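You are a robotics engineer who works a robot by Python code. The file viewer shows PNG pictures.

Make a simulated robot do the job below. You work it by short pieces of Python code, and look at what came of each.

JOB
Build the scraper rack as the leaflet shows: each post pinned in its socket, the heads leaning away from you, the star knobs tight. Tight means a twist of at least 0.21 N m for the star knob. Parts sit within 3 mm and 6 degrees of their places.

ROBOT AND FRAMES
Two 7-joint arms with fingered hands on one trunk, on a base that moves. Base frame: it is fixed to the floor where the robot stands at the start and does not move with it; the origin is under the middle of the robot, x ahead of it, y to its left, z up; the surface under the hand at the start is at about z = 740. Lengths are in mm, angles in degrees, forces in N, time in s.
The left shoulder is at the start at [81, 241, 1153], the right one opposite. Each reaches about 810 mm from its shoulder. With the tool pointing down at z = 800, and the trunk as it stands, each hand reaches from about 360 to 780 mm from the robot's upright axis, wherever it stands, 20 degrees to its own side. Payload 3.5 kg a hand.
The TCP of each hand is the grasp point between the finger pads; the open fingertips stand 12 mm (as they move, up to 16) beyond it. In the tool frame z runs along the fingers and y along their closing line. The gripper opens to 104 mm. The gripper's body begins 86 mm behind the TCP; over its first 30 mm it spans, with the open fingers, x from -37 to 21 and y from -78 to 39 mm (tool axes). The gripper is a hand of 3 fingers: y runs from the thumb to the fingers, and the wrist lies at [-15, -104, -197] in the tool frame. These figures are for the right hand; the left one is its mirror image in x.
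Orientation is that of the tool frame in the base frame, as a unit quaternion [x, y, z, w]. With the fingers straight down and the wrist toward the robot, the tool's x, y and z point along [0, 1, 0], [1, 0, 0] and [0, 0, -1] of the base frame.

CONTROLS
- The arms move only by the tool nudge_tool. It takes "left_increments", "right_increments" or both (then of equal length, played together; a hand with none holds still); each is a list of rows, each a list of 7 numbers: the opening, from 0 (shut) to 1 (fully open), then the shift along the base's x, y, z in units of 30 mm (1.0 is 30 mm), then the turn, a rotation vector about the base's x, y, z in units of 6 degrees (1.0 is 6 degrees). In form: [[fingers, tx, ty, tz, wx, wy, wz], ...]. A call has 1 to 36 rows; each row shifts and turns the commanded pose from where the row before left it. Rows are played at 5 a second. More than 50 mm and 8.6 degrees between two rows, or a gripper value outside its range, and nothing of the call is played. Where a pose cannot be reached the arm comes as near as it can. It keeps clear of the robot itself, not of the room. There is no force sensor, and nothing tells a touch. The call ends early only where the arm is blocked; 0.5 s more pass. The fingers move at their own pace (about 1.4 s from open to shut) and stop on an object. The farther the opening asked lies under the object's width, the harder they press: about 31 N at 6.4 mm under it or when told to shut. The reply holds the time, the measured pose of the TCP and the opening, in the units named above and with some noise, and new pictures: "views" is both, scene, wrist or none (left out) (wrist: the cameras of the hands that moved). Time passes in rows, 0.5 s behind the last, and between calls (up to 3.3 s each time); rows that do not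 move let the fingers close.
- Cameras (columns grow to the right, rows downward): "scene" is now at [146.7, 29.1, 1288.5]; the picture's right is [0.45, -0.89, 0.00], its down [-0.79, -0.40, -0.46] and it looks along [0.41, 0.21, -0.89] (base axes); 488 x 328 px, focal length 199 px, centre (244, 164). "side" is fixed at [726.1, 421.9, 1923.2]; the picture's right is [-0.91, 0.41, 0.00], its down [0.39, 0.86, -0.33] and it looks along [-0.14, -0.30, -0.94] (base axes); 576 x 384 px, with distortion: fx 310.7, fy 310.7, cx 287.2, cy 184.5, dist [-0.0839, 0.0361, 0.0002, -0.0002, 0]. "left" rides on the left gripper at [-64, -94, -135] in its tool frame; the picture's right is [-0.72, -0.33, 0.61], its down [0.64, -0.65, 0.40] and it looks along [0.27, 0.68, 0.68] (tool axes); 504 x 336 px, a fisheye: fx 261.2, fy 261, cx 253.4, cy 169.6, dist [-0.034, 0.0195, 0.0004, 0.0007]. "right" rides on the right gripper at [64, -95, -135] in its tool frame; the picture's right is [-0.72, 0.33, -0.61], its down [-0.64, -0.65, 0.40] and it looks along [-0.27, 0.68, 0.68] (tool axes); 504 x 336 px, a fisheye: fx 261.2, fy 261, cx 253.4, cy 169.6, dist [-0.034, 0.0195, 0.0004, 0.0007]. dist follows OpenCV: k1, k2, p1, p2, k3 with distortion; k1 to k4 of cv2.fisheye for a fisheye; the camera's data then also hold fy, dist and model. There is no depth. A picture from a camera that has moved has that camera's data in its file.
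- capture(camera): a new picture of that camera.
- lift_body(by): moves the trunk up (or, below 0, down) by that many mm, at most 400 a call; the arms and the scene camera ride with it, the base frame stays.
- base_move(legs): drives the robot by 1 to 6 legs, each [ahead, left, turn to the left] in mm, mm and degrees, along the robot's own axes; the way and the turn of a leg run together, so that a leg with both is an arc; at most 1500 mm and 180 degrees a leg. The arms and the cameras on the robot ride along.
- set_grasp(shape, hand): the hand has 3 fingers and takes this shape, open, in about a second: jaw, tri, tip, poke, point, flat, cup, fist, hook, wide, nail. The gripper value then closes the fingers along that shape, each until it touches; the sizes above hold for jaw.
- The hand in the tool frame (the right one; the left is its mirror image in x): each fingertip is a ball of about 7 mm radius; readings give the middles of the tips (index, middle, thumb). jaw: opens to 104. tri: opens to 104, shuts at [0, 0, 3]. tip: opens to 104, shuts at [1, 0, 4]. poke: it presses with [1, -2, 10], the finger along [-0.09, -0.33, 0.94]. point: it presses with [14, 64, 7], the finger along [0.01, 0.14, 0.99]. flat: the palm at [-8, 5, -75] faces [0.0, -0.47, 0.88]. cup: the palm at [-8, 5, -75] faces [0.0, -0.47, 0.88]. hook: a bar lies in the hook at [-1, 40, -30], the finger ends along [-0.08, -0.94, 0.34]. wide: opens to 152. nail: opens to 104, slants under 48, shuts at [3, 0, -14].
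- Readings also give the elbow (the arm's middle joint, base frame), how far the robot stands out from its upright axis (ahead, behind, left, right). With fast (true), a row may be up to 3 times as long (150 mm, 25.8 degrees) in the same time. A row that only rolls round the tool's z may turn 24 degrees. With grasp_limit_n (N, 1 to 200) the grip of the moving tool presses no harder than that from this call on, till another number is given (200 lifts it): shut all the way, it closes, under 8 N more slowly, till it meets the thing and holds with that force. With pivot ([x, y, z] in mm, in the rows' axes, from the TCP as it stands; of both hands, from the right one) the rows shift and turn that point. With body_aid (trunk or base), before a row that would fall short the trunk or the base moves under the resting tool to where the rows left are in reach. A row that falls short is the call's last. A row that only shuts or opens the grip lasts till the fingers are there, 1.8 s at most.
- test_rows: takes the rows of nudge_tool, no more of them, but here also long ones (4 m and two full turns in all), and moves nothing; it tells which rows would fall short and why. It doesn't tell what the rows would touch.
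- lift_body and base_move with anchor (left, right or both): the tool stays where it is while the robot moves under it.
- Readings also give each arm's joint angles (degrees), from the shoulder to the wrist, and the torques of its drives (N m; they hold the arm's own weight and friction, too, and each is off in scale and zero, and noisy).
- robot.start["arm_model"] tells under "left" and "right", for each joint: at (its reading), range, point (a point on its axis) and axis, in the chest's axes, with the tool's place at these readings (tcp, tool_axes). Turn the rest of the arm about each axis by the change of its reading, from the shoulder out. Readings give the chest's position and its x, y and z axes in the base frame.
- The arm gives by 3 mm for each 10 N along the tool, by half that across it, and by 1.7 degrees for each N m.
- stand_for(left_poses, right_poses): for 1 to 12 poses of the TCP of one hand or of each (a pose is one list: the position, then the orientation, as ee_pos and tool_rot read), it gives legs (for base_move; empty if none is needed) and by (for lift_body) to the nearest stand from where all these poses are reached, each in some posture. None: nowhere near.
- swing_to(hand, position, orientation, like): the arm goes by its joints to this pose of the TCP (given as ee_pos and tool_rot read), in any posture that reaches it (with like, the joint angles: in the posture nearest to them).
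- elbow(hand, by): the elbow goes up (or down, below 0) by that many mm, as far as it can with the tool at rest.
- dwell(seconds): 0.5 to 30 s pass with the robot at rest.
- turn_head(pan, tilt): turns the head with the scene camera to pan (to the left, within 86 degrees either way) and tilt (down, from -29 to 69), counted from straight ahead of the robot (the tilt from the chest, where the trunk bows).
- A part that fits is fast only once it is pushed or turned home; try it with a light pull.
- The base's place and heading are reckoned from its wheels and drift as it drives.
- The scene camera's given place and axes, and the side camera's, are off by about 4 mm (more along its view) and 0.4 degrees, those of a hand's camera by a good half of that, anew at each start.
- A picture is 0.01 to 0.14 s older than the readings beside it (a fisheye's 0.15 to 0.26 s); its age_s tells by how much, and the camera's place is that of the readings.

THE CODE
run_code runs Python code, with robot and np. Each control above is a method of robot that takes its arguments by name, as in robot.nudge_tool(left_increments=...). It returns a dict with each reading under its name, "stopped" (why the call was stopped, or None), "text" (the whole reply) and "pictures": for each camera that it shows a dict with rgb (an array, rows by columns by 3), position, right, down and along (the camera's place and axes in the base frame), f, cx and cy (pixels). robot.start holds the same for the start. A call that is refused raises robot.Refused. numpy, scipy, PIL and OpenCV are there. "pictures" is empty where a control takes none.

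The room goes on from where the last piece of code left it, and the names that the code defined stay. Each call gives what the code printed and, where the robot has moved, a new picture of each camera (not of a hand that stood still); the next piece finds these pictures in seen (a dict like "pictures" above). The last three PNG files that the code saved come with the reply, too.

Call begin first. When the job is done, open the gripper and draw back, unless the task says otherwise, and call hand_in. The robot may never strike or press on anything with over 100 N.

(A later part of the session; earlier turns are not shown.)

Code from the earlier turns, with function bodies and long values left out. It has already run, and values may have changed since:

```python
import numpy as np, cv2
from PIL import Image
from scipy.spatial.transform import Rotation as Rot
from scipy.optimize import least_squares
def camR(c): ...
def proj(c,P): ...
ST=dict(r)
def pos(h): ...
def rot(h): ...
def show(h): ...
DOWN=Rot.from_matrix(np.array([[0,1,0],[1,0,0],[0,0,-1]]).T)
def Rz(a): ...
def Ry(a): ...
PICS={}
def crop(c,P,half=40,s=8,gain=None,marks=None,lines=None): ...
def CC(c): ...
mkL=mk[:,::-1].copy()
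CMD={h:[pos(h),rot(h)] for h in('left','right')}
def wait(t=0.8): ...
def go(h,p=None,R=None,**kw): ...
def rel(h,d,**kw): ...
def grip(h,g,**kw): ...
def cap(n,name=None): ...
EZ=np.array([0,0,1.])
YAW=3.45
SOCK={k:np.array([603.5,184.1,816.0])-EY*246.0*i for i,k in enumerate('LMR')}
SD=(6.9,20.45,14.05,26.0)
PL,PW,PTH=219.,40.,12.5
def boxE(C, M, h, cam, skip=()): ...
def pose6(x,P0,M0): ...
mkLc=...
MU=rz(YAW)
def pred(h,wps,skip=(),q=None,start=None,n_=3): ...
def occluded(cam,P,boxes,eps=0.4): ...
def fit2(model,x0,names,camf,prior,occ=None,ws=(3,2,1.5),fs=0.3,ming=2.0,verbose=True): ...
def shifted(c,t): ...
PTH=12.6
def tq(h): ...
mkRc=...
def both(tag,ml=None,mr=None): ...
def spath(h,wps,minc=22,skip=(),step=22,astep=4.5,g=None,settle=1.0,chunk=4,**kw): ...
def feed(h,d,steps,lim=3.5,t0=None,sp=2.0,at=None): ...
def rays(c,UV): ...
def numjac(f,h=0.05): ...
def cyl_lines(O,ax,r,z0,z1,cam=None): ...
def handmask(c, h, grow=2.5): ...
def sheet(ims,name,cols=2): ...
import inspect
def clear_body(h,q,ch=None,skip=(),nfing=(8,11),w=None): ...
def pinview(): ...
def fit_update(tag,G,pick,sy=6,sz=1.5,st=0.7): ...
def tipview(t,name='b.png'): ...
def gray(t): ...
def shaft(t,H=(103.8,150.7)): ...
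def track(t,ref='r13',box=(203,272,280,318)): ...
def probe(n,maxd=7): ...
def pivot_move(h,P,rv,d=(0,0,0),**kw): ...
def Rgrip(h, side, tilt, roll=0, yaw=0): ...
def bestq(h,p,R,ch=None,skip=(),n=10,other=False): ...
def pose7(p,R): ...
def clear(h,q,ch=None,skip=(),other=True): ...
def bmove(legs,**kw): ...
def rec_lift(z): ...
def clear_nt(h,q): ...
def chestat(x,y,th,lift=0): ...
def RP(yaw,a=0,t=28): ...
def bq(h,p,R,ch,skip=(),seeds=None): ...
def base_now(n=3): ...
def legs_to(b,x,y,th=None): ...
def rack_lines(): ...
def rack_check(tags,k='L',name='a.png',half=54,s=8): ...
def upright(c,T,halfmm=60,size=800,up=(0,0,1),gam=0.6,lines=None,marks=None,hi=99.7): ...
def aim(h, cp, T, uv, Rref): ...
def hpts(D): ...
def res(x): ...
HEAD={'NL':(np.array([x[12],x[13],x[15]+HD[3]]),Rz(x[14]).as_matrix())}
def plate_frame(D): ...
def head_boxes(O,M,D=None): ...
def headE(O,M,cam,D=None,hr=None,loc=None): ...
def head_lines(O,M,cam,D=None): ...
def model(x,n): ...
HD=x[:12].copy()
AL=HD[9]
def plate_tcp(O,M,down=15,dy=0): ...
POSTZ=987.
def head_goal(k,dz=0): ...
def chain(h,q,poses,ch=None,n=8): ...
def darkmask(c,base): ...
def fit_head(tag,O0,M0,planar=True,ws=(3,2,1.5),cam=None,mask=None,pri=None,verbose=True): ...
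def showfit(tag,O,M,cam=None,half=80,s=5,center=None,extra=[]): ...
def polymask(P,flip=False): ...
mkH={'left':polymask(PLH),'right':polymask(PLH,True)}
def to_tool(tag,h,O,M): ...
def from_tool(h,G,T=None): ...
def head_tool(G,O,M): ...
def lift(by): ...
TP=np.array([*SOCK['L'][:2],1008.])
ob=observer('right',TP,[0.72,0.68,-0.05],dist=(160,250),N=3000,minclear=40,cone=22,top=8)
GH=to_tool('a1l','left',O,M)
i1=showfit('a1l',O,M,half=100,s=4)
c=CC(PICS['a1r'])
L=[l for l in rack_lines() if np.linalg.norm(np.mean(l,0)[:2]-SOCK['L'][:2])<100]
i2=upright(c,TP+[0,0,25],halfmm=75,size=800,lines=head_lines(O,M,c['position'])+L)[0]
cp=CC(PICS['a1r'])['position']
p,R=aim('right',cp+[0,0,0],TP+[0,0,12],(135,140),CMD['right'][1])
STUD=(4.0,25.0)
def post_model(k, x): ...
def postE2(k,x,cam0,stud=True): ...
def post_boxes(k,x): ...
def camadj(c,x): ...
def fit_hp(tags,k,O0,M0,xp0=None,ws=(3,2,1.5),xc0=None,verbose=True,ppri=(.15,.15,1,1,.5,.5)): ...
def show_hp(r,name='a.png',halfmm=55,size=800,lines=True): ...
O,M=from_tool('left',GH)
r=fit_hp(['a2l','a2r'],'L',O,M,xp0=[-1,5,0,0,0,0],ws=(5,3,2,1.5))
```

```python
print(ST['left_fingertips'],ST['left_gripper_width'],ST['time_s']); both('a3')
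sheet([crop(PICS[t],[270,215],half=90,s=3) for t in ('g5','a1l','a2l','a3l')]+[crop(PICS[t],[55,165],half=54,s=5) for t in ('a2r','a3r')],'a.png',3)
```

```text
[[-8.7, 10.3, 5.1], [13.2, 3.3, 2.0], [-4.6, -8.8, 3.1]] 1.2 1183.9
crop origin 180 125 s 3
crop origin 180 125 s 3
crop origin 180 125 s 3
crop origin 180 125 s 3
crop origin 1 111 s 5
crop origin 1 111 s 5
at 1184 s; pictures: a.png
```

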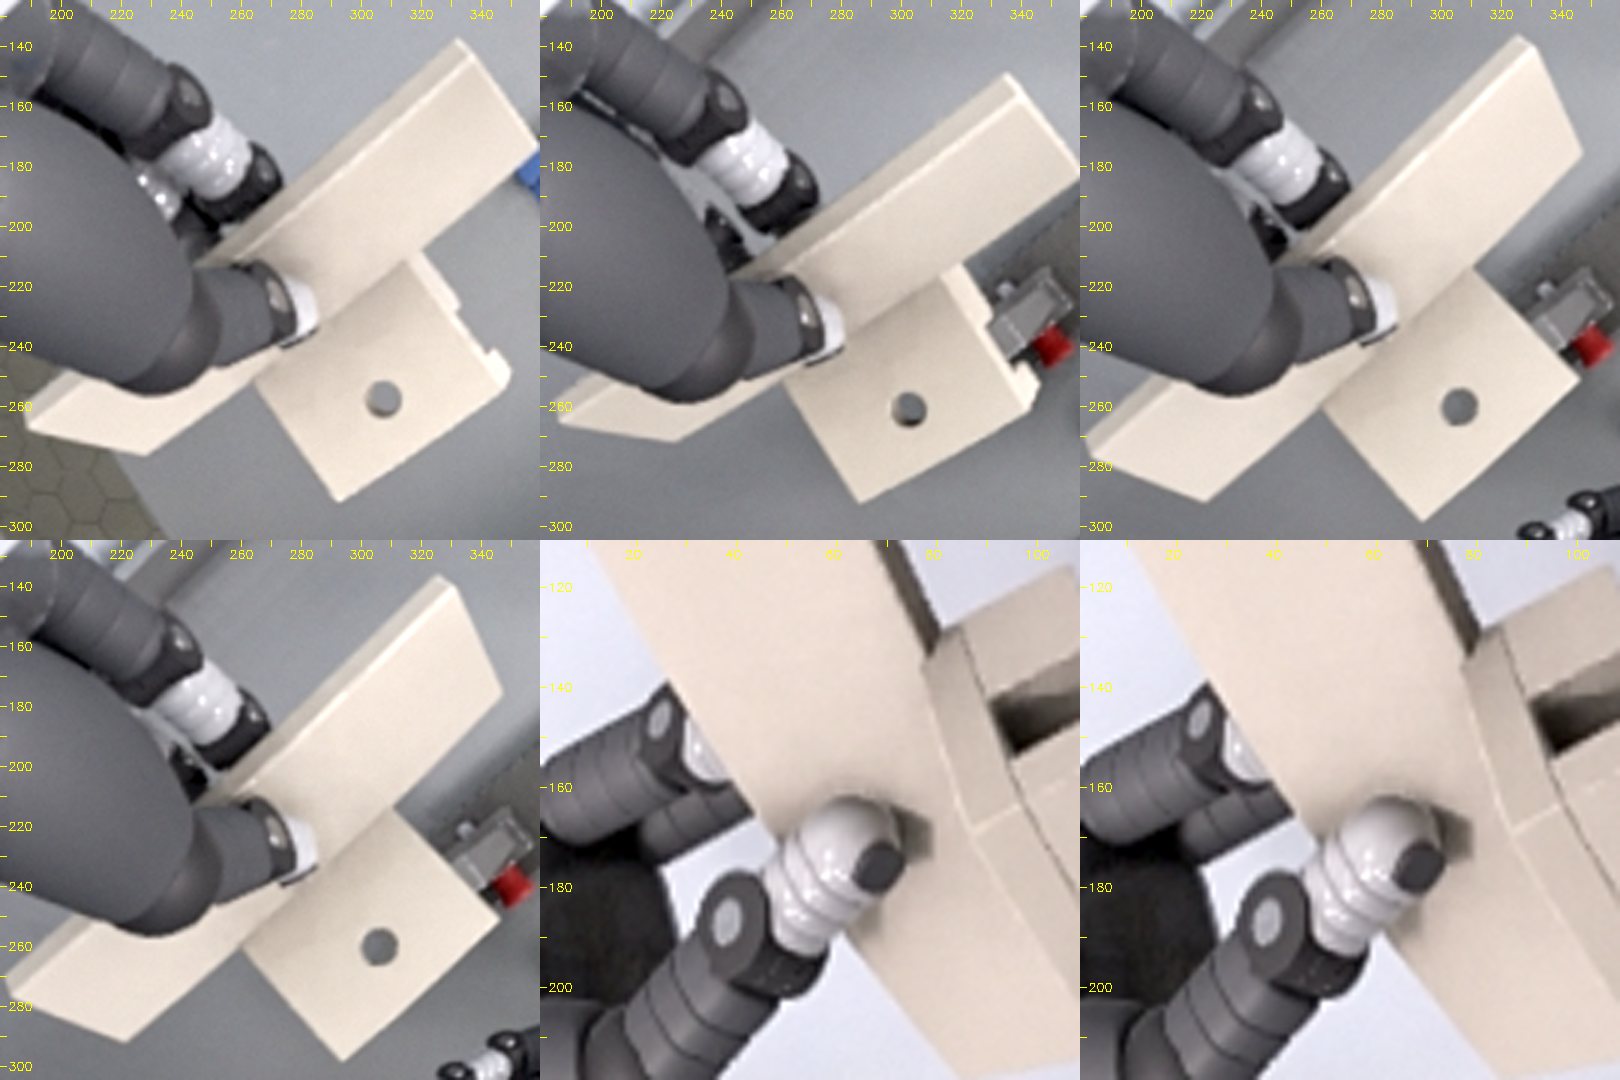

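```python
def pnp_head(obs,O0,M0):
    P=hpts(HD)
    def res(x):
        O,M=pose6(x,O0,M0); return np.concatenate([(proj(c,O+M@P[k])[0]-uv) for c,pk in obs for k,uv in pk.items()])
    s=least_squares(res,np.zeros(6)); print('pnp',s.x,np.abs(s.fun).max()); return pose6(s.x,O0,M0)
O,M=pnp_head([(CC(PICS['a3l']),dict(tff=(293.5,298.5),tfn=(346,251),hole=(306,260),Ptfn=(330.5,140),Pbfn=(347,176),Pbff=(221.5,292),Ptff=(183,276)))],*from_tool('left',GH))
PICS['a3l']['mask']=mkH['left']; PICS['a3r']['mask']=mkRc|handmask(PICS['a3r'],'left')
r=fit_hp(['a3l','a3r'],'L',O,M,xp0=[-1.3,5.2,-1,0,0,0],ws=(4,3,2,1.5)); show_hp(r)
GH=to_tool('a3l','left',r['O'],r['M']); C,Mp,h=plate_frame(HD)
print('tips in plate frame',[(Mp.T@(GH[1].T@(np.array(t)-GH[0])-C)).round(1).tolist() for t in ST['left_fingertips']],h)
p,R=head_tool(GH,np.array([520,390,766.]),MU); print(p,pred('left',[(CMD['left'][0]+[-40,160,0],CMD['left'][1]),(p+[0,0,100],R),(p,R)],skip=('headL',)))
```

```text
pnp [-0.5 -3.3  2.6 16.1  7.4 12.3] 0.43384696119272803
{'a3l': (175, 0.46), 'a3r': (389, 0.4)}
ceiling hole - post top [-1.1, -0.84, 64.5] rot [14.4  3.1  9.4] | post [-0.8  5.1 -1.  -0.8 -0.4  0.4] cams [0.0, -1.6, -1.4, 0.7, -0.3, 1.4, -0.1, 1.7, 2.0, -0.3, 0.1, -0.0]
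tips in plate frame [[7.7, -13.7, 5.6], [6.7, 9.5, 4.4], [-9.7, -4.5, 5.2]] (np.float64(3.72472198209719), np.float64(67.58908824677296), np.float64(21.54890493859617))
[559.3 390.6 789.9] ({'table': 28, 'postL': 55, 'cradle': 106}, 0, [49, 48, -56, 49, 89, -53, -11])
at 1184 s; pictures: a.png
```

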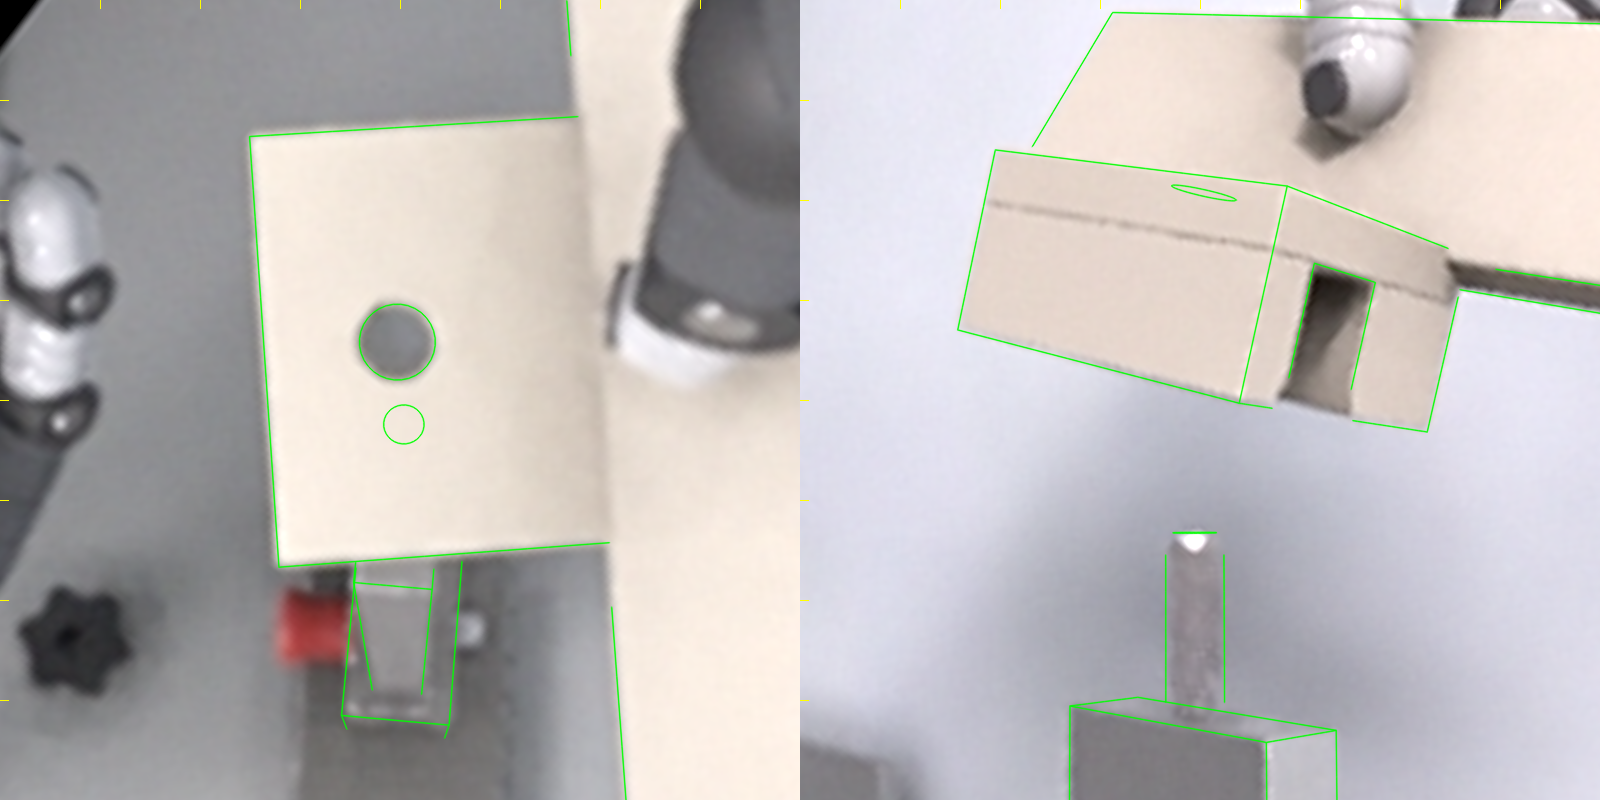

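```python
def inhand(tag,h='left',ws=(6,4,2.5,1.5),verbose=False):
    global GH
    cap(h,tag); O,M=fit_head(tag,*from_tool(h,GH),mask=mkH[h],planar=False,ws=ws,verbose=verbose); G=to_tool(tag,h,O,M)
    print(tag,'t',ST['time_s'],'change',G[0]-GH[0],Rot.from_matrix(G[1]@GH[1].T).as_rotvec(degrees=True),'tips',ST[h+'_fingertips']); GH=G; return O,M
grip('left',0.0,grasp_limit_n=12); inhand('b1')
p,R=head_tool(GH,np.array([520,390,800.]),MU)
spath('left',[(CMD['left'][0]+[-40,160,0],CMD['left'][1]),(p+[0,0,100],R),(p,R)],skip=('headL',),step=18); O,M=inhand('b2')
for i in range(3): wait(4); O,M=inhand('b%d'%(3+i))
sheet([showfit('b5',O,M,half=100,s=4)],'a.png',1)
```

```text
left width 1.1 tips [[-8.6, 7.1, 3.6], [8.3, 9.6, 3.4], [-2.0, -8.8, 3.2]]
b1 t 1185.1 change [-3.2  1.7  0.5] [-2.1 -5.8  9.6] tips [[-8.6, 7.1, 3.6], [8.3, 9.6, 3.4], [-2.0, -8.8, 3.2]]
left clear {'table': 61, 'postL': 66, 'arm': 78} q [53.5, 53.5, -61.9, 64.1, 74.0, -57.7, 14.2]
b2 t 1194.6 change [ 6.8 -0.3 -1.9] [ 7.8  1.2 10. ] tips [[-9.7, 6.8, 4.6], [7.7, 9.2, 2.6], [0.2, -10.0, 1.9]]
b3 t 1198.6 change [-1.5  0.4  0.7] [ 1.4  1.2 -3. ] tips [[-9.7, 6.8, 4.6], [8.8, 9.2, 4.3], [0.2, -10.0, 1.9]]
b4 t 1202.6 change [1.1 0.8 0.7] [-0.9 -0.9  2.3] tips [[-9.7, 6.8, 4.6], [8.4, 8.7, 4.0], [0.2, -10.0, 1.9]]
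b5 t 1206.6 change [-0.4 -0.2 -0.4] [-0.1  0.  -0.4] tips [[-9.7, 6.8, 4.6], [8.4, 8.7, 4.0], [0.2, -10.0, 1.9]]
crop origin 201 160 s 4
at 1207 s; pictures: scene, left, side, a.png
```

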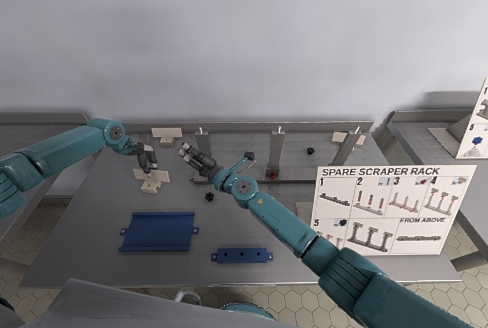

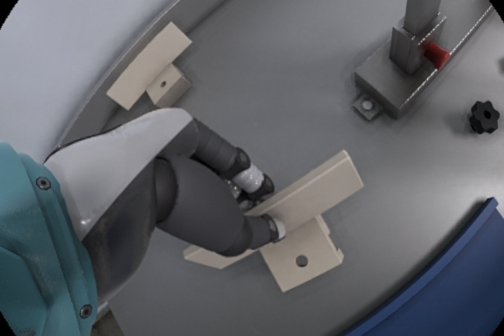

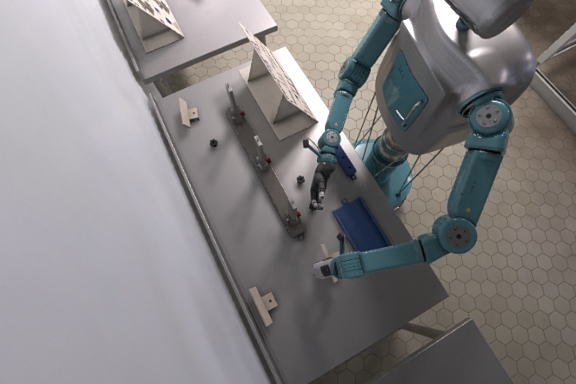

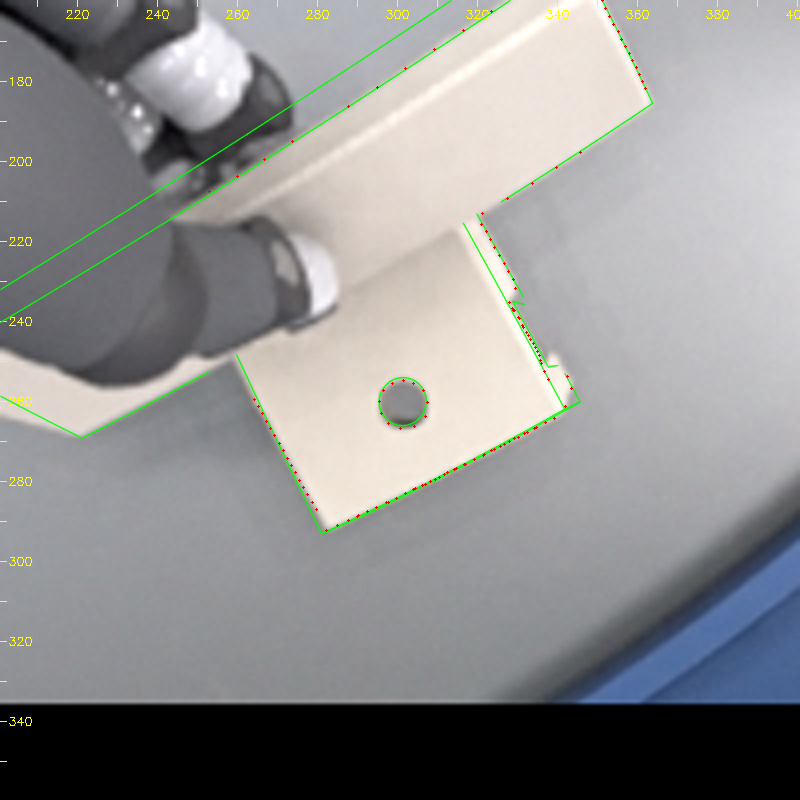

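```python
def hole_px(t,guess):
    g=PICS[t]['rgb'].astype(float); f=g[...,0]-g[...,2]; x,y=np.round(guess).astype(int); W=f[y-14:y+15,x-14:x+15]; W=np.clip((np.median(W)*0.55-W),0,None); Y,X=np.mgrid[-14:15,-14:15]; W*=(X**2+Y**2<13**2)
    return np.array([x+(W*X).sum()/W.sum(),y+(W*Y).sum()/W.sum()])
for t in ('g3','g4','g5','a1l','a2l','b1','b2','b3','b4','b5'): print(t,np.round(hole_px(t,(304,260)),2).tolist())
a=PICS['b2']['rgb'].astype(float).mean(2); ims=[]
for t in ('b3','b4','b5'):
    b=PICS[t]['rgb'].astype(float).mean(2); d=np.clip(128+(b-a)*3,0,255).astype(np.uint8)[130:310,170:380]; ims.append(cv2.resize(np.dstack([d]*3),None,fx=2.7,fy=2.7,interpolation=cv2.INTER_CUBIC)); a=b
sheet(ims,'a.png',3)
```

```text
g3 [304.25, 259.49]
g4 [306.29, 257.66]
g5 [308.05, 257.03]
a1l [303.36, 260.54]
a2l [305.7, 260.15]
b1 [308.74, 256.44]
b2 [300.73, 261.56]
b3 [302.58, 260.16]
b4 [301.84, 260.32]
b5 [301.92, 260.24]
at 1207 s; pictures: a.png
```

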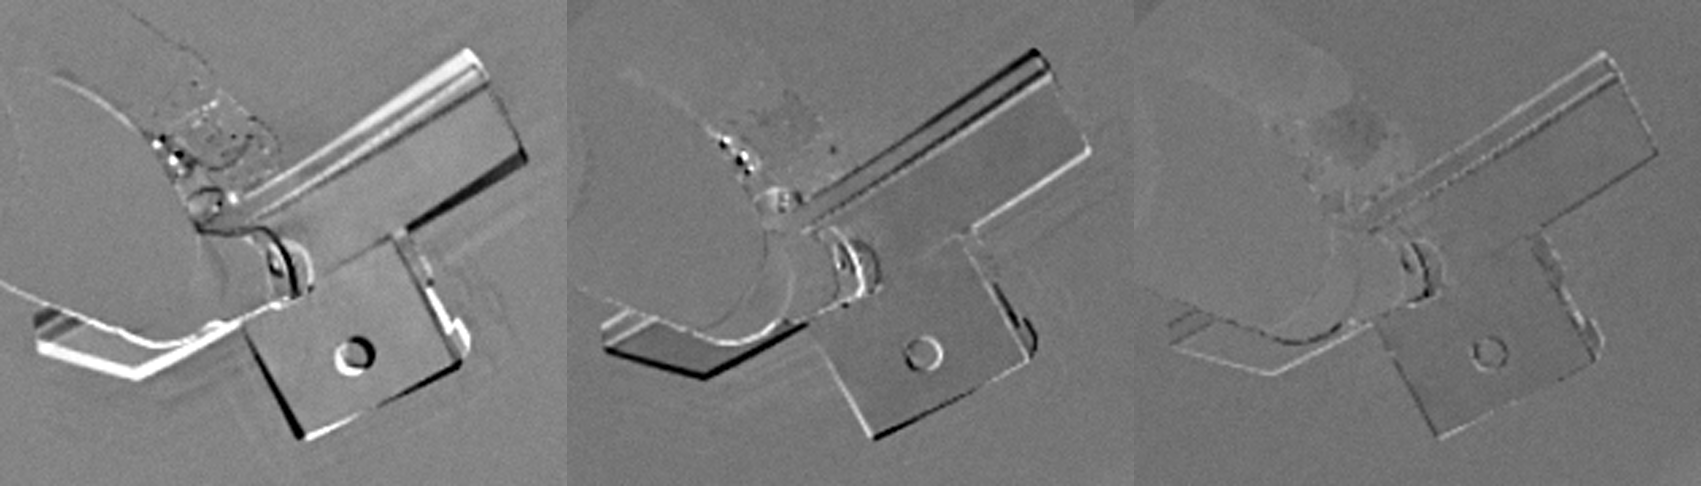

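```python
from scipy.spatial import ConvexHull
SG=np.array([[a,b,c_] for a in(-1,1) for b in(-1,1) for c_ in(-1,1)],float)
def beige(c):
    g=cv2.GaussianBlur(c['rgb'].astype(np.float32),(0,0),0.7); return (g[...,0]-g[...,2])/(g[...,0]+g[...,2]+30)
def sil_pts(t,O,M,cam,margin=25):
    F=beige(PICS[t]); P=np.vstack([C+(SG*np.array(h))@Mb.T for C,Mb,h in head_boxes(O,M)]); uv=proj(cam,P)
    roi=np.zeros(F.shape,np.uint8); cv2.fillConvexPoly(roi,cv2.convexHull(uv.astype(np.int32)),1); core=roi.copy(); roi=cv2.dilate(roi,np.ones((2*margin+1,)*2,np.uint8))>0
    m=PICS[t].get('mask'); m=np.zeros(F.shape,bool) if m is None else m>0
    hi=np.percentile(F[(core>0)&~m],60); lo=np.percentile(F[roi&(core==0)&~m],50); th=(hi+lo)/2
    B=((F>th)&roi&~m).astype(np.uint8); n,lab,st,_=cv2.connectedComponentsWithStats(B); keep=[i for i in range(1,n) if st[i,4]>150 and (core[lab==i]>0).mean()>0.4]
    B=np.isin(lab,keep).astype(np.uint8); cs,_=cv2.findContours(B,cv2.RETR_EXTERNAL,cv2.CHAIN_APPROX_NONE); Q=np.vstack([c_[:,0] for c_ in cs]).astype(float)
    md=cv2.dilate(m.astype(np.uint8),np.ones((5,5),np.uint8))>0; ok_=~md[Q[:,1].astype(int),Q[:,0].astype(int)]&(Q[:,0]>3)&(Q[:,0]<500)&(Q[:,1]>3)&(Q[:,1]<332)
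    return Q[ok_][::3]
def coarse_head(tags,O0,M0,cams=None,pri=(.03,.03,.03,.03,.03,.03),verbose=False):
    data=[]
    for t in tags:
        c=cams[t] if cams else CC(PICS[t]); Q=sil_pts(t,O0,M0,c); a=O0+M0@[20,0,5]-c['position']; d=np.linalg.norm(a); a/=d; r_=np.cross(a,c['down']); r_/=np.linalg.norm(r_); B=np.array([r_,np.cross(a,r_),a])
        D=rays(c,Q)@B.T; data.append((c['position'],B,d,D[:,:2]/D[:,2:]*d,Q))
    def res(x):
        O,M=pose6(x,O0,M0); out=[]
        for cp,B,d,q,Q in data:
            S=[]
            for C,Mb,h in head_boxes(O,M):
                P=(C+(SG*np.array(h))@Mb.T-cp)@B.T; eq=ConvexHull(P[:,:2]/P[:,2:]*d).equations; S.append((q@eq[:,:2].T+eq[:,2]).max(1))
            out.append(np.min(S,0)+0.3)
        return np.r_[np.concatenate(out),x*np.array(pri)]
    x=np.zeros(6)
    for fs in (3,0.7): s=least_squares(res,x,jac=numjac(res),loss='cauchy',f_scale=fs,max_nfev=30); x=s.x
    if verbose: print('coarse',x,np.median(np.abs(s.fun)).round(2),len(s.fun))
    coarse_head.pts={t:d[4] for t,d in zip(tags,data)}
    return pose6(x,O0,M0)
def inhand(tag,h='left',verbose=False,take=True):
    global GH
    if take: cap(h,tag)
    PICS[tag]['mask']=mkH[h]; O,M=coarse_head([tag],*from_tool(h,GH,PICS[tag]['T'][h]),verbose=verbose); O,M=fit_head(tag,O,M,planar=False,ws=(1.8,1.3),verbose=verbose,pri=[.3,.3,.3,.3,.3,.3]); G=to_tool(tag,h,O,M)
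    print(tag,'t',ST['time_s'],'change',G[0]-GH[0],Rot.from_matrix(G[1]@GH[1].T).as_rotvec(degrees=True),'tips',ST[h+'_fingertips']); GH=G; return O,M
GH=to_tool('g5','left',*fit_head('g5',*from_tool('left',(np.array([0,-26.5,37.]),(Ry(AL)*DOWN).as_matrix().T),PICS['g5']['T']['left']),planar=False,verbose=False))
for t in ('b2','b3','b4','b5'): O,M=inhand(t,take=False,verbose=True)
im=showfit('b5',O,M,half=130,s=3.5 if False else 3); uv=np.round(proj(CC(PICS['b5']),O)[0])-130
for q in coarse_head.pts['b5']: cv2.circle(im,tuple(((q-uv+.5)*3).astype(int).tolist()),1,(0,0,255),-1)
Image.fromarray(im).save('a.png'); print(O,Rot.from_matrix(MU.T@M).as_rotvec(degrees=True))
```

```text
coarse [ -0.    7.    0.6  -1.1  -4.3 -10.2] 0.21 106
{'b2': (123, 0.33)}
head delta [0.43, 0.23, -2.73, 1.08, 0.27, 0.03] sd [0.09, 0.1, 0.46, 0.35, 0.35, 0.21]
b2 t 1206.6 change [7.4 0.8 1.1] [-2.9  3.9  9.8] tips [[-9.7, 6.8, 4.6], [8.4, 8.7, 4.0], [0.2, -10.0, 1.9]]
coarse [-0.4 -2.   2.   0.5 -0.7  3.7] 0.16 104
{'b3': (137, 0.35)}
head delta [0.29, 0.11, -2.64, 1.28, 0.65, 0.06] sd [0.09, 0.08, 0.34, 0.32, 0.27, 0.12]
b3 t 1206.6 change [-1.8  0.2  0.9] [-0.5  0.3 -4.1] tips [[-9.7, 6.8, 4.6], [8.4, 8.7, 4.0], [0.2, -10.0, 1.9]]
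coarse [ 0.   0.6  2.5 -2.3 -0.9 -1.7] 0.17 106
{'b4': (128, 0.36)}
head delta [0.33, 0.14, -2.87, 1.28, 0.39, 0.06] sd [0.09, 0.09, 0.4, 0.34, 0.29, 0.18]
b4 t 1206.6 change [0.8 0.4 0.1] [-0.4 -0.3  1.9] tips [[-9.7, 6.8, 4.6], [8.4, 8.7, 4.0], [0.2, -10.0, 1.9]]
coarse [-0.4 -0.5  2.9 -1.1 -0.2  0.3] 0.13 105
{'b5': (125, 0.32)}
head delta [0.35, 0.18, -2.7, 1.27, 0.31, 0.12] sd [0.09, 0.09, 0.38, 0.34, 0.29, 0.17]
b5 t 1206.6 change [-0.4 -0.1 -0.2] [ 0.1 -0.  -0.5] tips [[-9.7, 6.8, 4.6], [8.4, 8.7, 4.0], [0.2, -10.0, 1.9]]
crop origin 171 131 s 3
[519.1 397.2 797.8] [ -3.7  -3.5 -10.2]
at 1207 s; pictures: a.png
```

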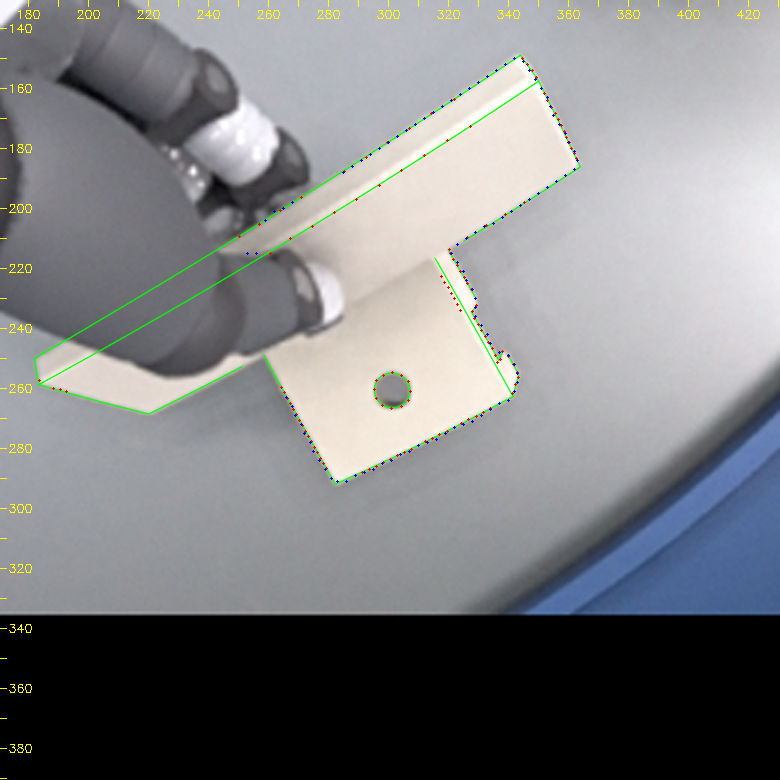

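```python
src=inspect.getsource(coarse_head).replace('np.min(S,0)+0.3','np.min(S,0)-0.2'); exec(src)
def set_down(h,xy,yaw,tag):
    Mg=Rz(yaw).as_matrix(); O,M=inhand(tag+'a',h)
    p,R=head_tool(GH,np.array([*xy,740+HD[3]+12]),Mg); go(h,p,R,step=6,astep=3); wait(0.5); O,M=inhand(tag+'b',h)
    print(O,Rot.from_matrix(Mg.T@M).as_rotvec(degrees=True)); p,R=head_tool(GH,np.array([*xy,740+HD[3]+6]),Mg); go(h,p,R,step=3,astep=2)
    t0=tq(h); feed(h,[0,0,-1],[2,2,2,1.5,1.5,1.5],t0=t0,lim=2.2,sp=1)
set_down('left',(520,394),YAW,'sd')
grip('left',0.12); grip('left',0.25); wait(0.5); cap('left','c1'); PICS['c1']['mask']=mkH['left']|mkL
O,M=coarse_head(['c1'],np.array([520,394,765.6]),MU,pri=(.03,.03,1,3,3,.03)); HEAD['A']=fit_head('c1',O,M,ws=(2,1.5)); print(HEAD['A'][0],Rot.from_matrix(HEAD['A'][1]).as_rotvec(degrees=True))
sheet([showfit('c1',*HEAD['A'],half=130,s=3)],'a.png',1)
```

```text
sda t 1206.6 change [-0.   0.   0.1] [ 0.1  0.  -0. ] tips [[-9.7, 6.8, 4.6], [8.4, 8.7, 4.0], [0.2, -10.0, 1.9]]
sdb t 1209.1 change [-0.1  0.   0. ] [-0.  -0.  -0.1] tips [[-9.7, 6.8, 4.6], [8.4, 8.7, 4.0], [0.2, -10.0, 1.9]]
[520.5 393.8 775.9] [-0.1  0.  -0. ]
2 F [ 0.1  0.1 -0.2] [0.03, -0.02, 0.02] [-0.6  0.3 -0.8]
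4 F [0.2 0.3 0.4] [0.01, -0.06, 0.02] [-1.4  1.4 -1.5]
6 F [0.3 0.2 0.9] [0.02, -0.07, -0.01] [-0.2  0.3 -1.2]
7.5 F [ 0.6 -1.   3.8] [-0.24, -0.26, -0.03] [-0.6  0.7 -0. ]
load
left width 12.5 tips [[-8.6, 14.2, 3.9], [9.0, 13.3, 4.6], [-0.5, -14.0, 3.2]]
left width 26.2 tips [[-8.2, 19.4, 3.9], [8.9, 19.9, 3.9], [-0.1, -21.3, 2.9]]
{'c1': (98, 0.37)}
head delta [0.36, -0.09, 0.85, 0.02, -0.0, -0.23] sd [0.09, 0.11, 0.38, 0.08, 0.06, 0.18]
[519.2 395.2 766.7] [ 0.1 -0.1  3.6]
crop origin 171 131 s 3
at 1219 s; pictures: scene, left, side, a.png
```

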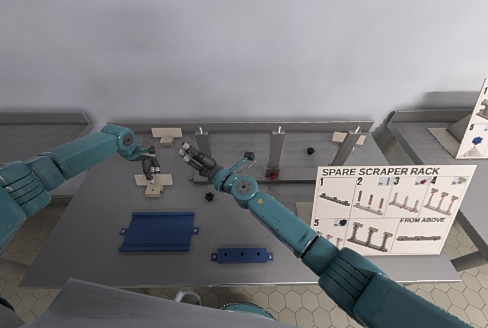

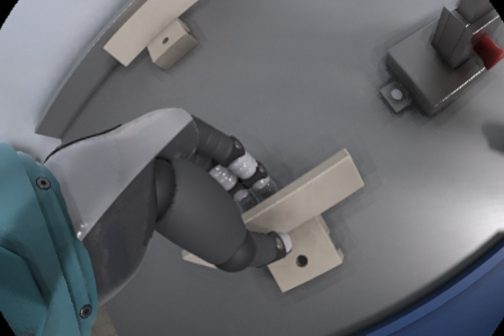

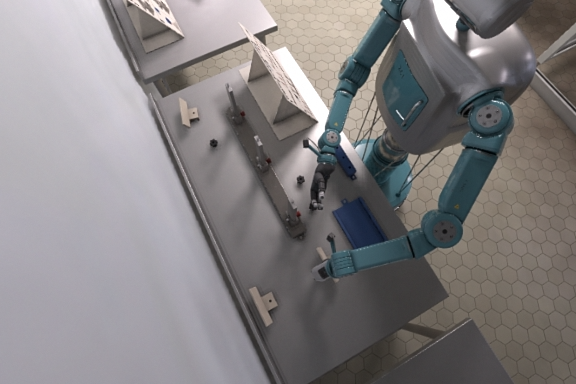

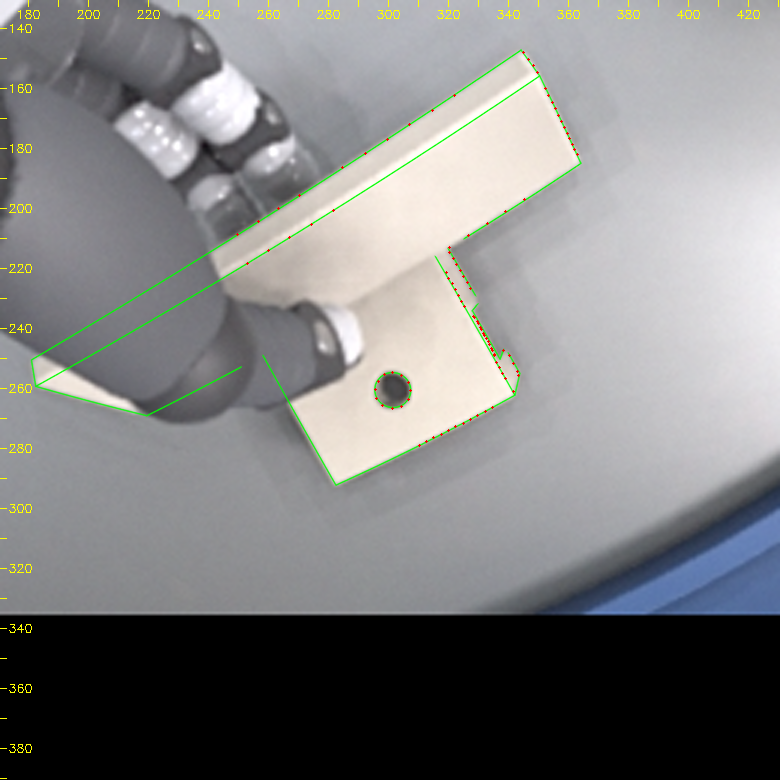

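```python
pg,Rg=plate_tcp(*HEAD['A'],down=17); go('left',pg,Rg,step=3,astep=2,g=0.25,free=True); wait(0.5)
cap('left','c2'); PICS['c2']['mask']=mkH['left']|mkL; O,M=fit_head('c2',*HEAD['A'],ws=(3,2,1.5),verbose=False); p2,R2=plate_tcp(O,M,down=17); e=p2-pos('left'); print('offset',rot('left').inv().apply(e))
if np.linalg.norm(e)>0.9: rel('left',e*0.8,free=False,check=False)
GH=(rot('left').inv().apply(O-p2),rot('left').as_matrix().T@M)
grip('left',0.13,grasp_limit_n=200); grip('left',0.035); inhand('c3')
rel('left',[0,0,12],step=2,free=False,check=False)
for i in range(8): O,M=inhand('c4'); wait(0.7)
```

```text
offset [-1.6  0.5 -0.1]
left width 11.5 tips [[-7.3, 9.9, 3.1], [8.6, 10.7, 3.0], [0.4, -10.4, 1.4]]
left width 5.8 tips [[-8.6, 9.2, 4.3], [7.7, 9.0, 2.9], [0.5, -9.5, 2.4]]
c3 t 1225.8 change [-0.4 -1.6 -1.2] [ 3.9  1.1 -0.1] tips [[-8.6, 9.2, 4.3], [7.7, 9.0, 2.9], [0.5, -9.5, 2.4]]
c4 t 1228.4 change [0.5 1.5 2.5] [-4.5 -0.7  1.7] tips [[-8.4, 8.7, 3.9], [9.2, 8.8, 2.8], [-0.3, -7.9, 2.1]]
c4 t 1229.1 change [0.3 0.3 0.5] [-0.6  0.2  0.1] tips [[-7.7, 8.9, 4.5], [8.5, 8.8, 4.3], [-0.1, -10.3, 2.3]]
c4 t 1229.8 change [ 0.5 -0.2 -0. ] [-0.   0.2  1. ] tips [[-7.9, 8.7, 3.9], [7.8, 10.4, 3.6], [-0.1, -10.3, 2.3]]
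c4 t 1230.5 change [-0.1 -0.2 -0.2] [ 0.7  0.3 -1. ] tips [[-7.9, 8.7, 3.9], [9.3, 9.8, 3.9], [-0.1, -10.3, 2.3]]
c4 t 1231.2 change [ 0.  -0.  -0.1] [-0. -0.  0.] tips [[-7.9, 8.7, 3.9], [9.3, 9.8, 3.9], [-0.1, -10.3, 2.3]]
c4 t 1231.9 change [-0.  0.  0.] [ 0.  0. -0.] tips [[-7.9, 8.7, 3.9], [9.3, 9.8, 3.9], [-0.1, -10.3, 2.3]]
c4 t 1232.6 change [ 0.1  0.  -0. ] [-0.3 -0.6  1. ] tips [[-7.9, 8.7, 3.9], [9.3, 9.8, 3.9], [-0.1, -10.3, 2.3]]
c4 t 1233.3 change [-0.8 -0.3 -0.2] [ 0.6 -1.7  0.6] tips [[-7.9, 8.7, 3.9], [9.3, 9.8, 3.9], [-0.1, -10.3, 2.3]]
at 1234 s; pictures: scene, left, side
```

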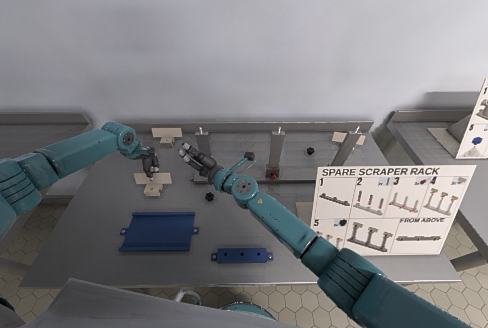

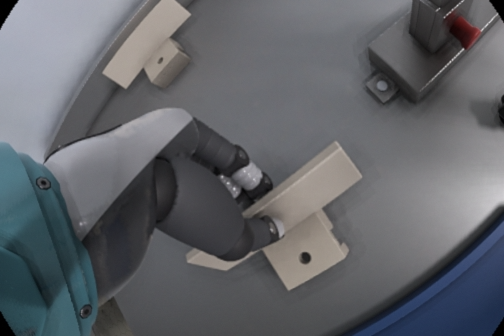

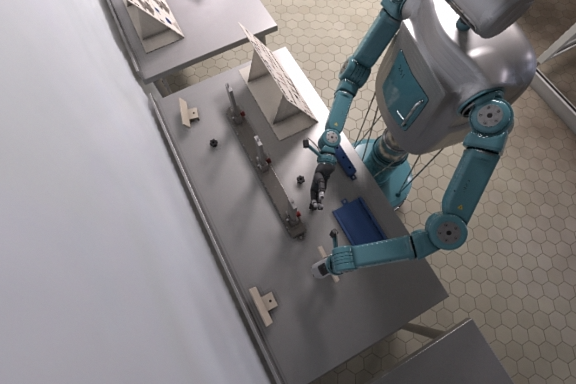

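```python
G0=GH
for i in range(5): wait(1.5); O,M=inhand('c4')
print('total',GH[0]-G0[0],Rot.from_matrix(GH[1]@G0[1].T).as_rotvec(degrees=True))
DR=np.array([-1.2,5.2,-1.0])
p,R=head_tool(GH,head_goal('L',56)[0]+DR,MU); p0,R0=CMD['left']
wps=[(np.array([560,380,1090.]),R),(p+[0,0,18],R),(p,R)]; print(pred('left',wps,skip=('headL','postL')))
spath('left',wps,skip=('headL','postL'),step=16,astep=3); wait(0.5); O,M=inhand('c5'); print('total',GH[0]-G0[0],Rot.from_matrix(GH[1]@G0[1].T).as_rotvec(degrees=True))
def look_head(tag,k,h='left',xp0=None,show_=True,name='a.png',verbose=True):
    global GH
    o='right' if h=='left' else 'left'; both(tag); th,to=tag+h[0],tag+o[0]
    PICS[th]['mask']=mkH[h]; PICS[to]['mask']=(mkRc if o=='right' else mkLc)|handmask(PICS[to],h)
    O,M=coarse_head([th],*from_tool(h,GH)); O,M=fit_head(th,O,M,planar=False,ws=(1.8,),verbose=False,pri=[.3]*6)
    r=fit_hp([th,to],k,O,M,xp0=XP[k] if xp0 is None else xp0,ws=(3.5,2,1.3),verbose=verbose); GH=to_tool(th,h,r['O'],r['M'])
    if show_: show_hp(r,name)
    return r
XP={'L':np.r_[DR,0,0,0]}
r=look_head('d1','L')
```

```text
c4 t 1235.5 change [0.4 0.5 0.6] [-0.9  0.4  1. ] tips [[-9.1, 7.7, 4.8], [8.5, 9.5, 4.5], [-0.9, -10.6, 1.4]]
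c4 t 1237.0 change [-0.2  0.6  0.6] [-1.2  0.3 -0.6] tips [[-9.1, 7.7, 4.8], [8.5, 9.5, 4.5], [-0.1, -10.3, 2.7]]
c4 t 1238.5 change [-0.2 -0.1 -0. ] [ 0.2 -0.1 -0.5] tips [[-9.1, 7.7, 4.8], [8.0, 10.0, 4.2], [-0.3, -10.6, 2.7]]
c4 t 1240.0 change [-0.3 -0.2 -0.1] [ 0.7  0.4 -1.4] tips [[-8.4, 7.9, 3.3], [8.9, 9.2, 4.6], [-0.3, -10.6, 2.7]]
c4 t 1241.5 change [ 0. -0.  0.] [-0.4 -0.9  1.2] tips [[-8.8, 7.9, 4.2], [9.0, 10.4, 4.1], [-0.3, -10.6, 2.7]]
total [-0.3  0.8  1.1] [-1.6  0.1 -0.3]
({'arm': 56, 'table': 69, 'cradle': 122}, 0, [91, 21, -67, 48, 64, -95, 36])
left clear {'arm': 62, 'table': 97, 'cradle': 139} q [89.6, 21.6, -64.7, 48.7, 62.0, -95.6, 35.4]
c5 t 1254.8 change [-0.1  2.1  3.2] [-4.   0.5 -0.1] tips [[-9.1, 8.0, 4.1], [9.5, 8.8, 3.9], [0.1, -11.2, 3.1]]
total [-0.4  2.9  4.3] [-5.6  0.6 -0.4]
{'d1l': (172, 0.39), 'd1r': (383, 0.36)}
ceiling hole - post top [1.21, 2.28, 49.66] rot [ 0.5 -4.7  0.7] | post [-0.4  4.1 -1.  -0.8 -0.1  0.3] cams [0.2, 0.4, -1.1, 0.1, -0.1, 0.2, -0.2, -0.3, 1.1, 0.0, -0.0, -0.1]
at 1255 s; pictures: scene, left, side, a.png
```

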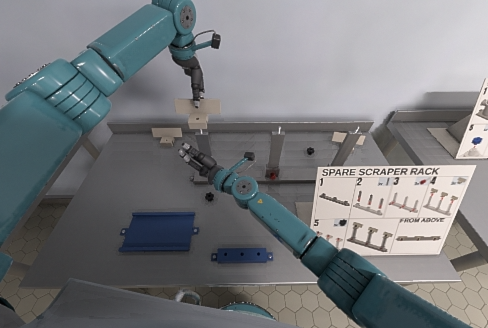

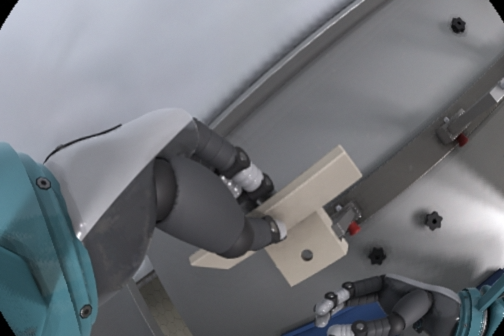

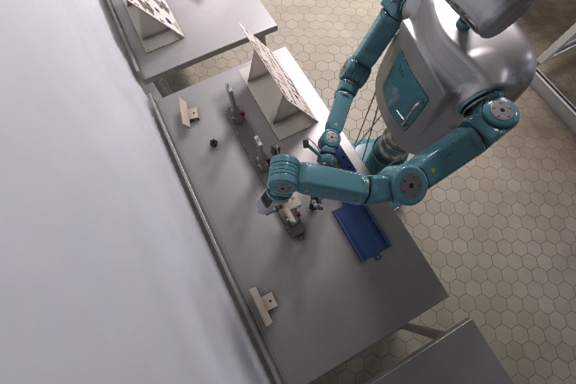

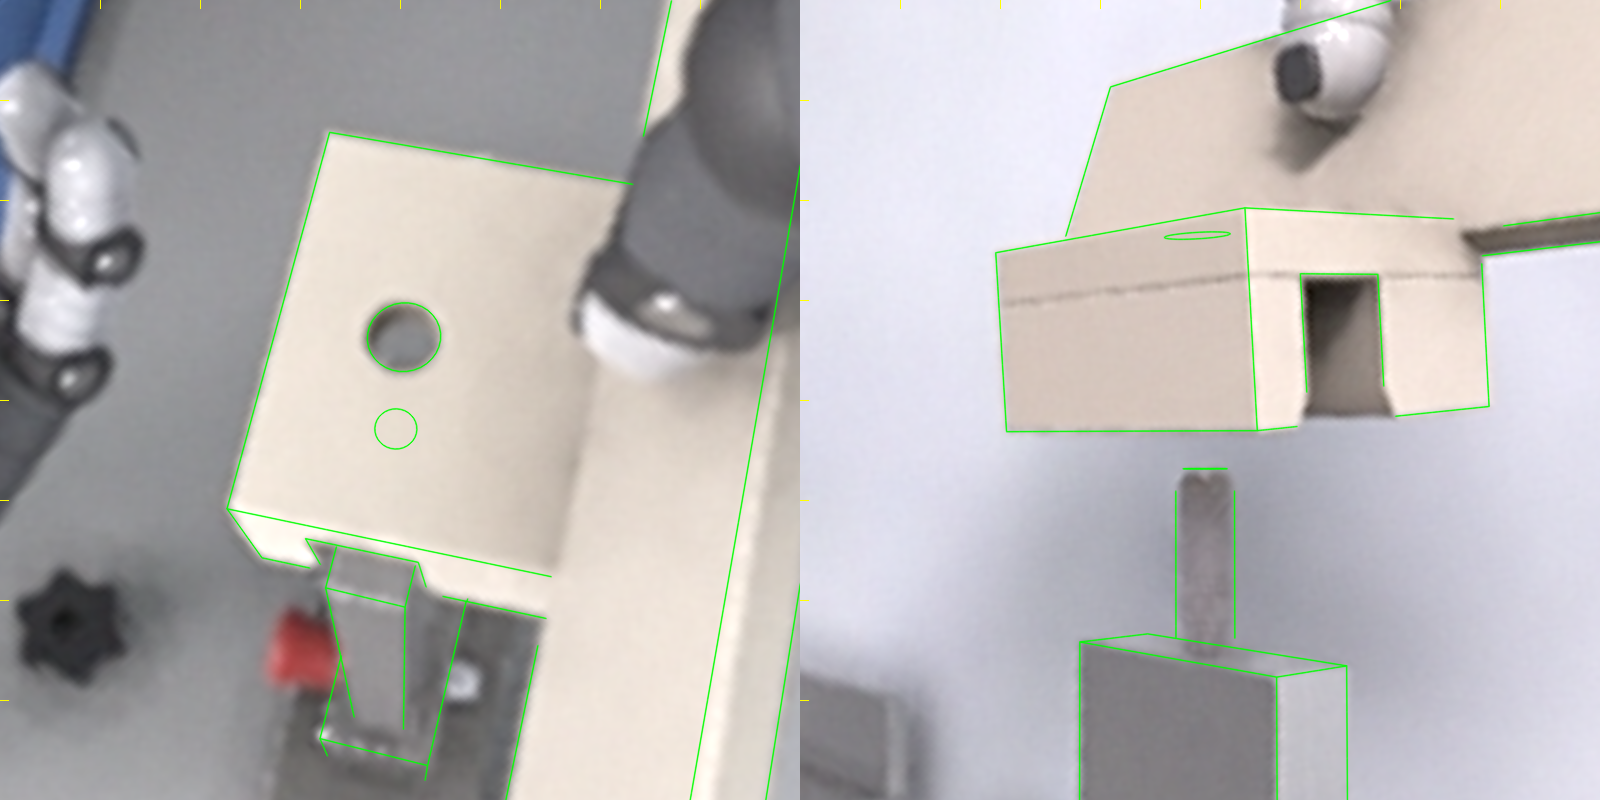

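```python
def correct(r,dz,h='left',gain=1.0,rg=1.0,step=3,settle=0.7,off=(0,0)):
    ceil=r['O']-r['M'][:,2]*HD[4]; Rc=Rot.from_rotvec(Rot.from_matrix(r['Mp']@r['M'].T).as_rotvec()*rg)
    d=r['Mp']@np.array([(off[0]-r['d'][0])*gain,(off[1]-r['d'][1])*gain,dz-r['d'][2]]); p,R=CMD[h]; piv=p+(ceil-pos(h))
    go(h,piv+Rc.apply(p-piv)+d,Rc*R,step=step,astep=1.8,free=False,check=False,settle=settle)
XP['L']=r['xp']*[1,1,1,0.5,1,1]
correct(r,47); r=look_head('d2','L',show_=False)
correct(r,33); r=look_head('d3','L',show_=False)
correct(r,27.5,gain=0.9); r=look_head('d4','L')
```

```text
{'d2l': (70, 0.6), 'd2r': (205, 0.35)}
ceiling hole - post top [5.17, -15.58, 83.18] rot [-21.5  -4.4  -9.9] | post [-0.5  4.  -1.1 -0.8 -0.7  0.4] cams [0.3, 0.2, -0.1, 0.3, -0.0, -0.0, -0.3, -0.2, 0.7, -0.0, -0.2, 0.0]
NOTE ['left hand out of reach, approached as far as the arm can: row 12 (row 12: the arm is stretched; short by 3.0 mm and 1.0 degrees)']
Traceback (most recent call last):
  File "code213", line 7, in <module>
    correct(r,33); r=look_head('d3','L',show_=False)
    ~~~~~~~^^^^^^
  File "code213", line 4, in correct
    go(h,piv+Rc.apply(p-piv)+d,Rc*R,step=step,astep=1.8,free=False,check=False,settle=settle)
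    ~~^^^^^^^^^^^^^^^^^^^^^^^^^^^^^^^^^^^^^^^^^^^^^^^^^^^^^^^^^^^^^^^^^^^^^^^^^^^^^^^^^^^^^^^
  File "code30", line 36, in go
    def go(h,p=None,R=None,**kw): return path(h,[(CMD[h][0] if p is None else p,CMD[h][1] if R is None else R)],**kw)
                                         ~~~~^^^^^^^^^^^^^^^^^^^^^^^^^^^^^^^^^^^^^^^^^^^^^^^^^^^^^^^^^^^^^^^^^^^^^^^^
  File "code30", line 30, in path
    if r.get('bad'): raise RuntimeError('move stopped')
                     ^^^^^^^^^^^^^^^^^^^^^^^^^^^^^^^^^^
RuntimeError: move stopped
at 1260 s; pictures: scene, left, side
```

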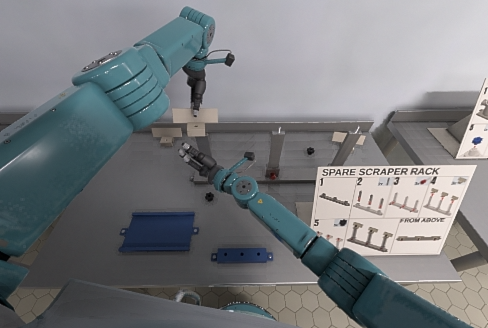

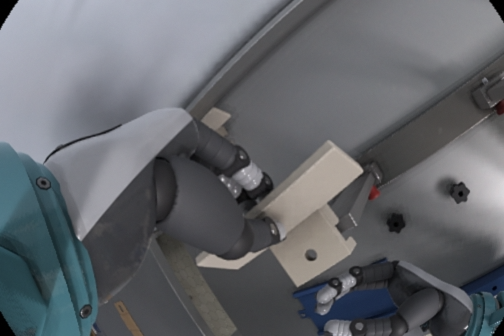

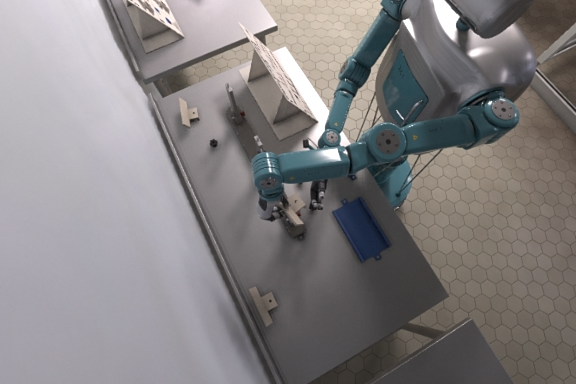

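```python
show('left'); print(ST['left_fingertips'],ST['left_gripper_width']); both('d3')
TP=np.array([*SOCK['L'][:2],1008.])+DR
sheet([upright(CC(PICS[t]),TP,halfmm=75,size=800,gam=0.8)[0] for t in ('d3l','d3r')],'a.png')
sheet([upright(CC(PICS[t]),TP,halfmm=75,size=800,gam=0.8)[0] for t in ('d2l','d2r')],'b.png')
```

```text
left pos [ 635.9  204.  1037.3] w 4.1 x [-0.188, 0.946, 0.263] y [0.808, 0.301, -0.506] z [-0.558, 0.117, -0.821] 
   q [94.0, 1.9, -71.4, 10.5, 55.6, -94.1, 25.3] tq [15.74, -1.53, 0.84, 1.16, 0.13, -0.12, -0.08] elb [384.1, 214.1, 1255.9] t 1259.6
[[-8.8, 9.1, 6.0], [8.2, 10.1, 5.3], [0.0, -10.7, 2.7]] 4.1
at 1260 s; pictures: a.png, b.png
```

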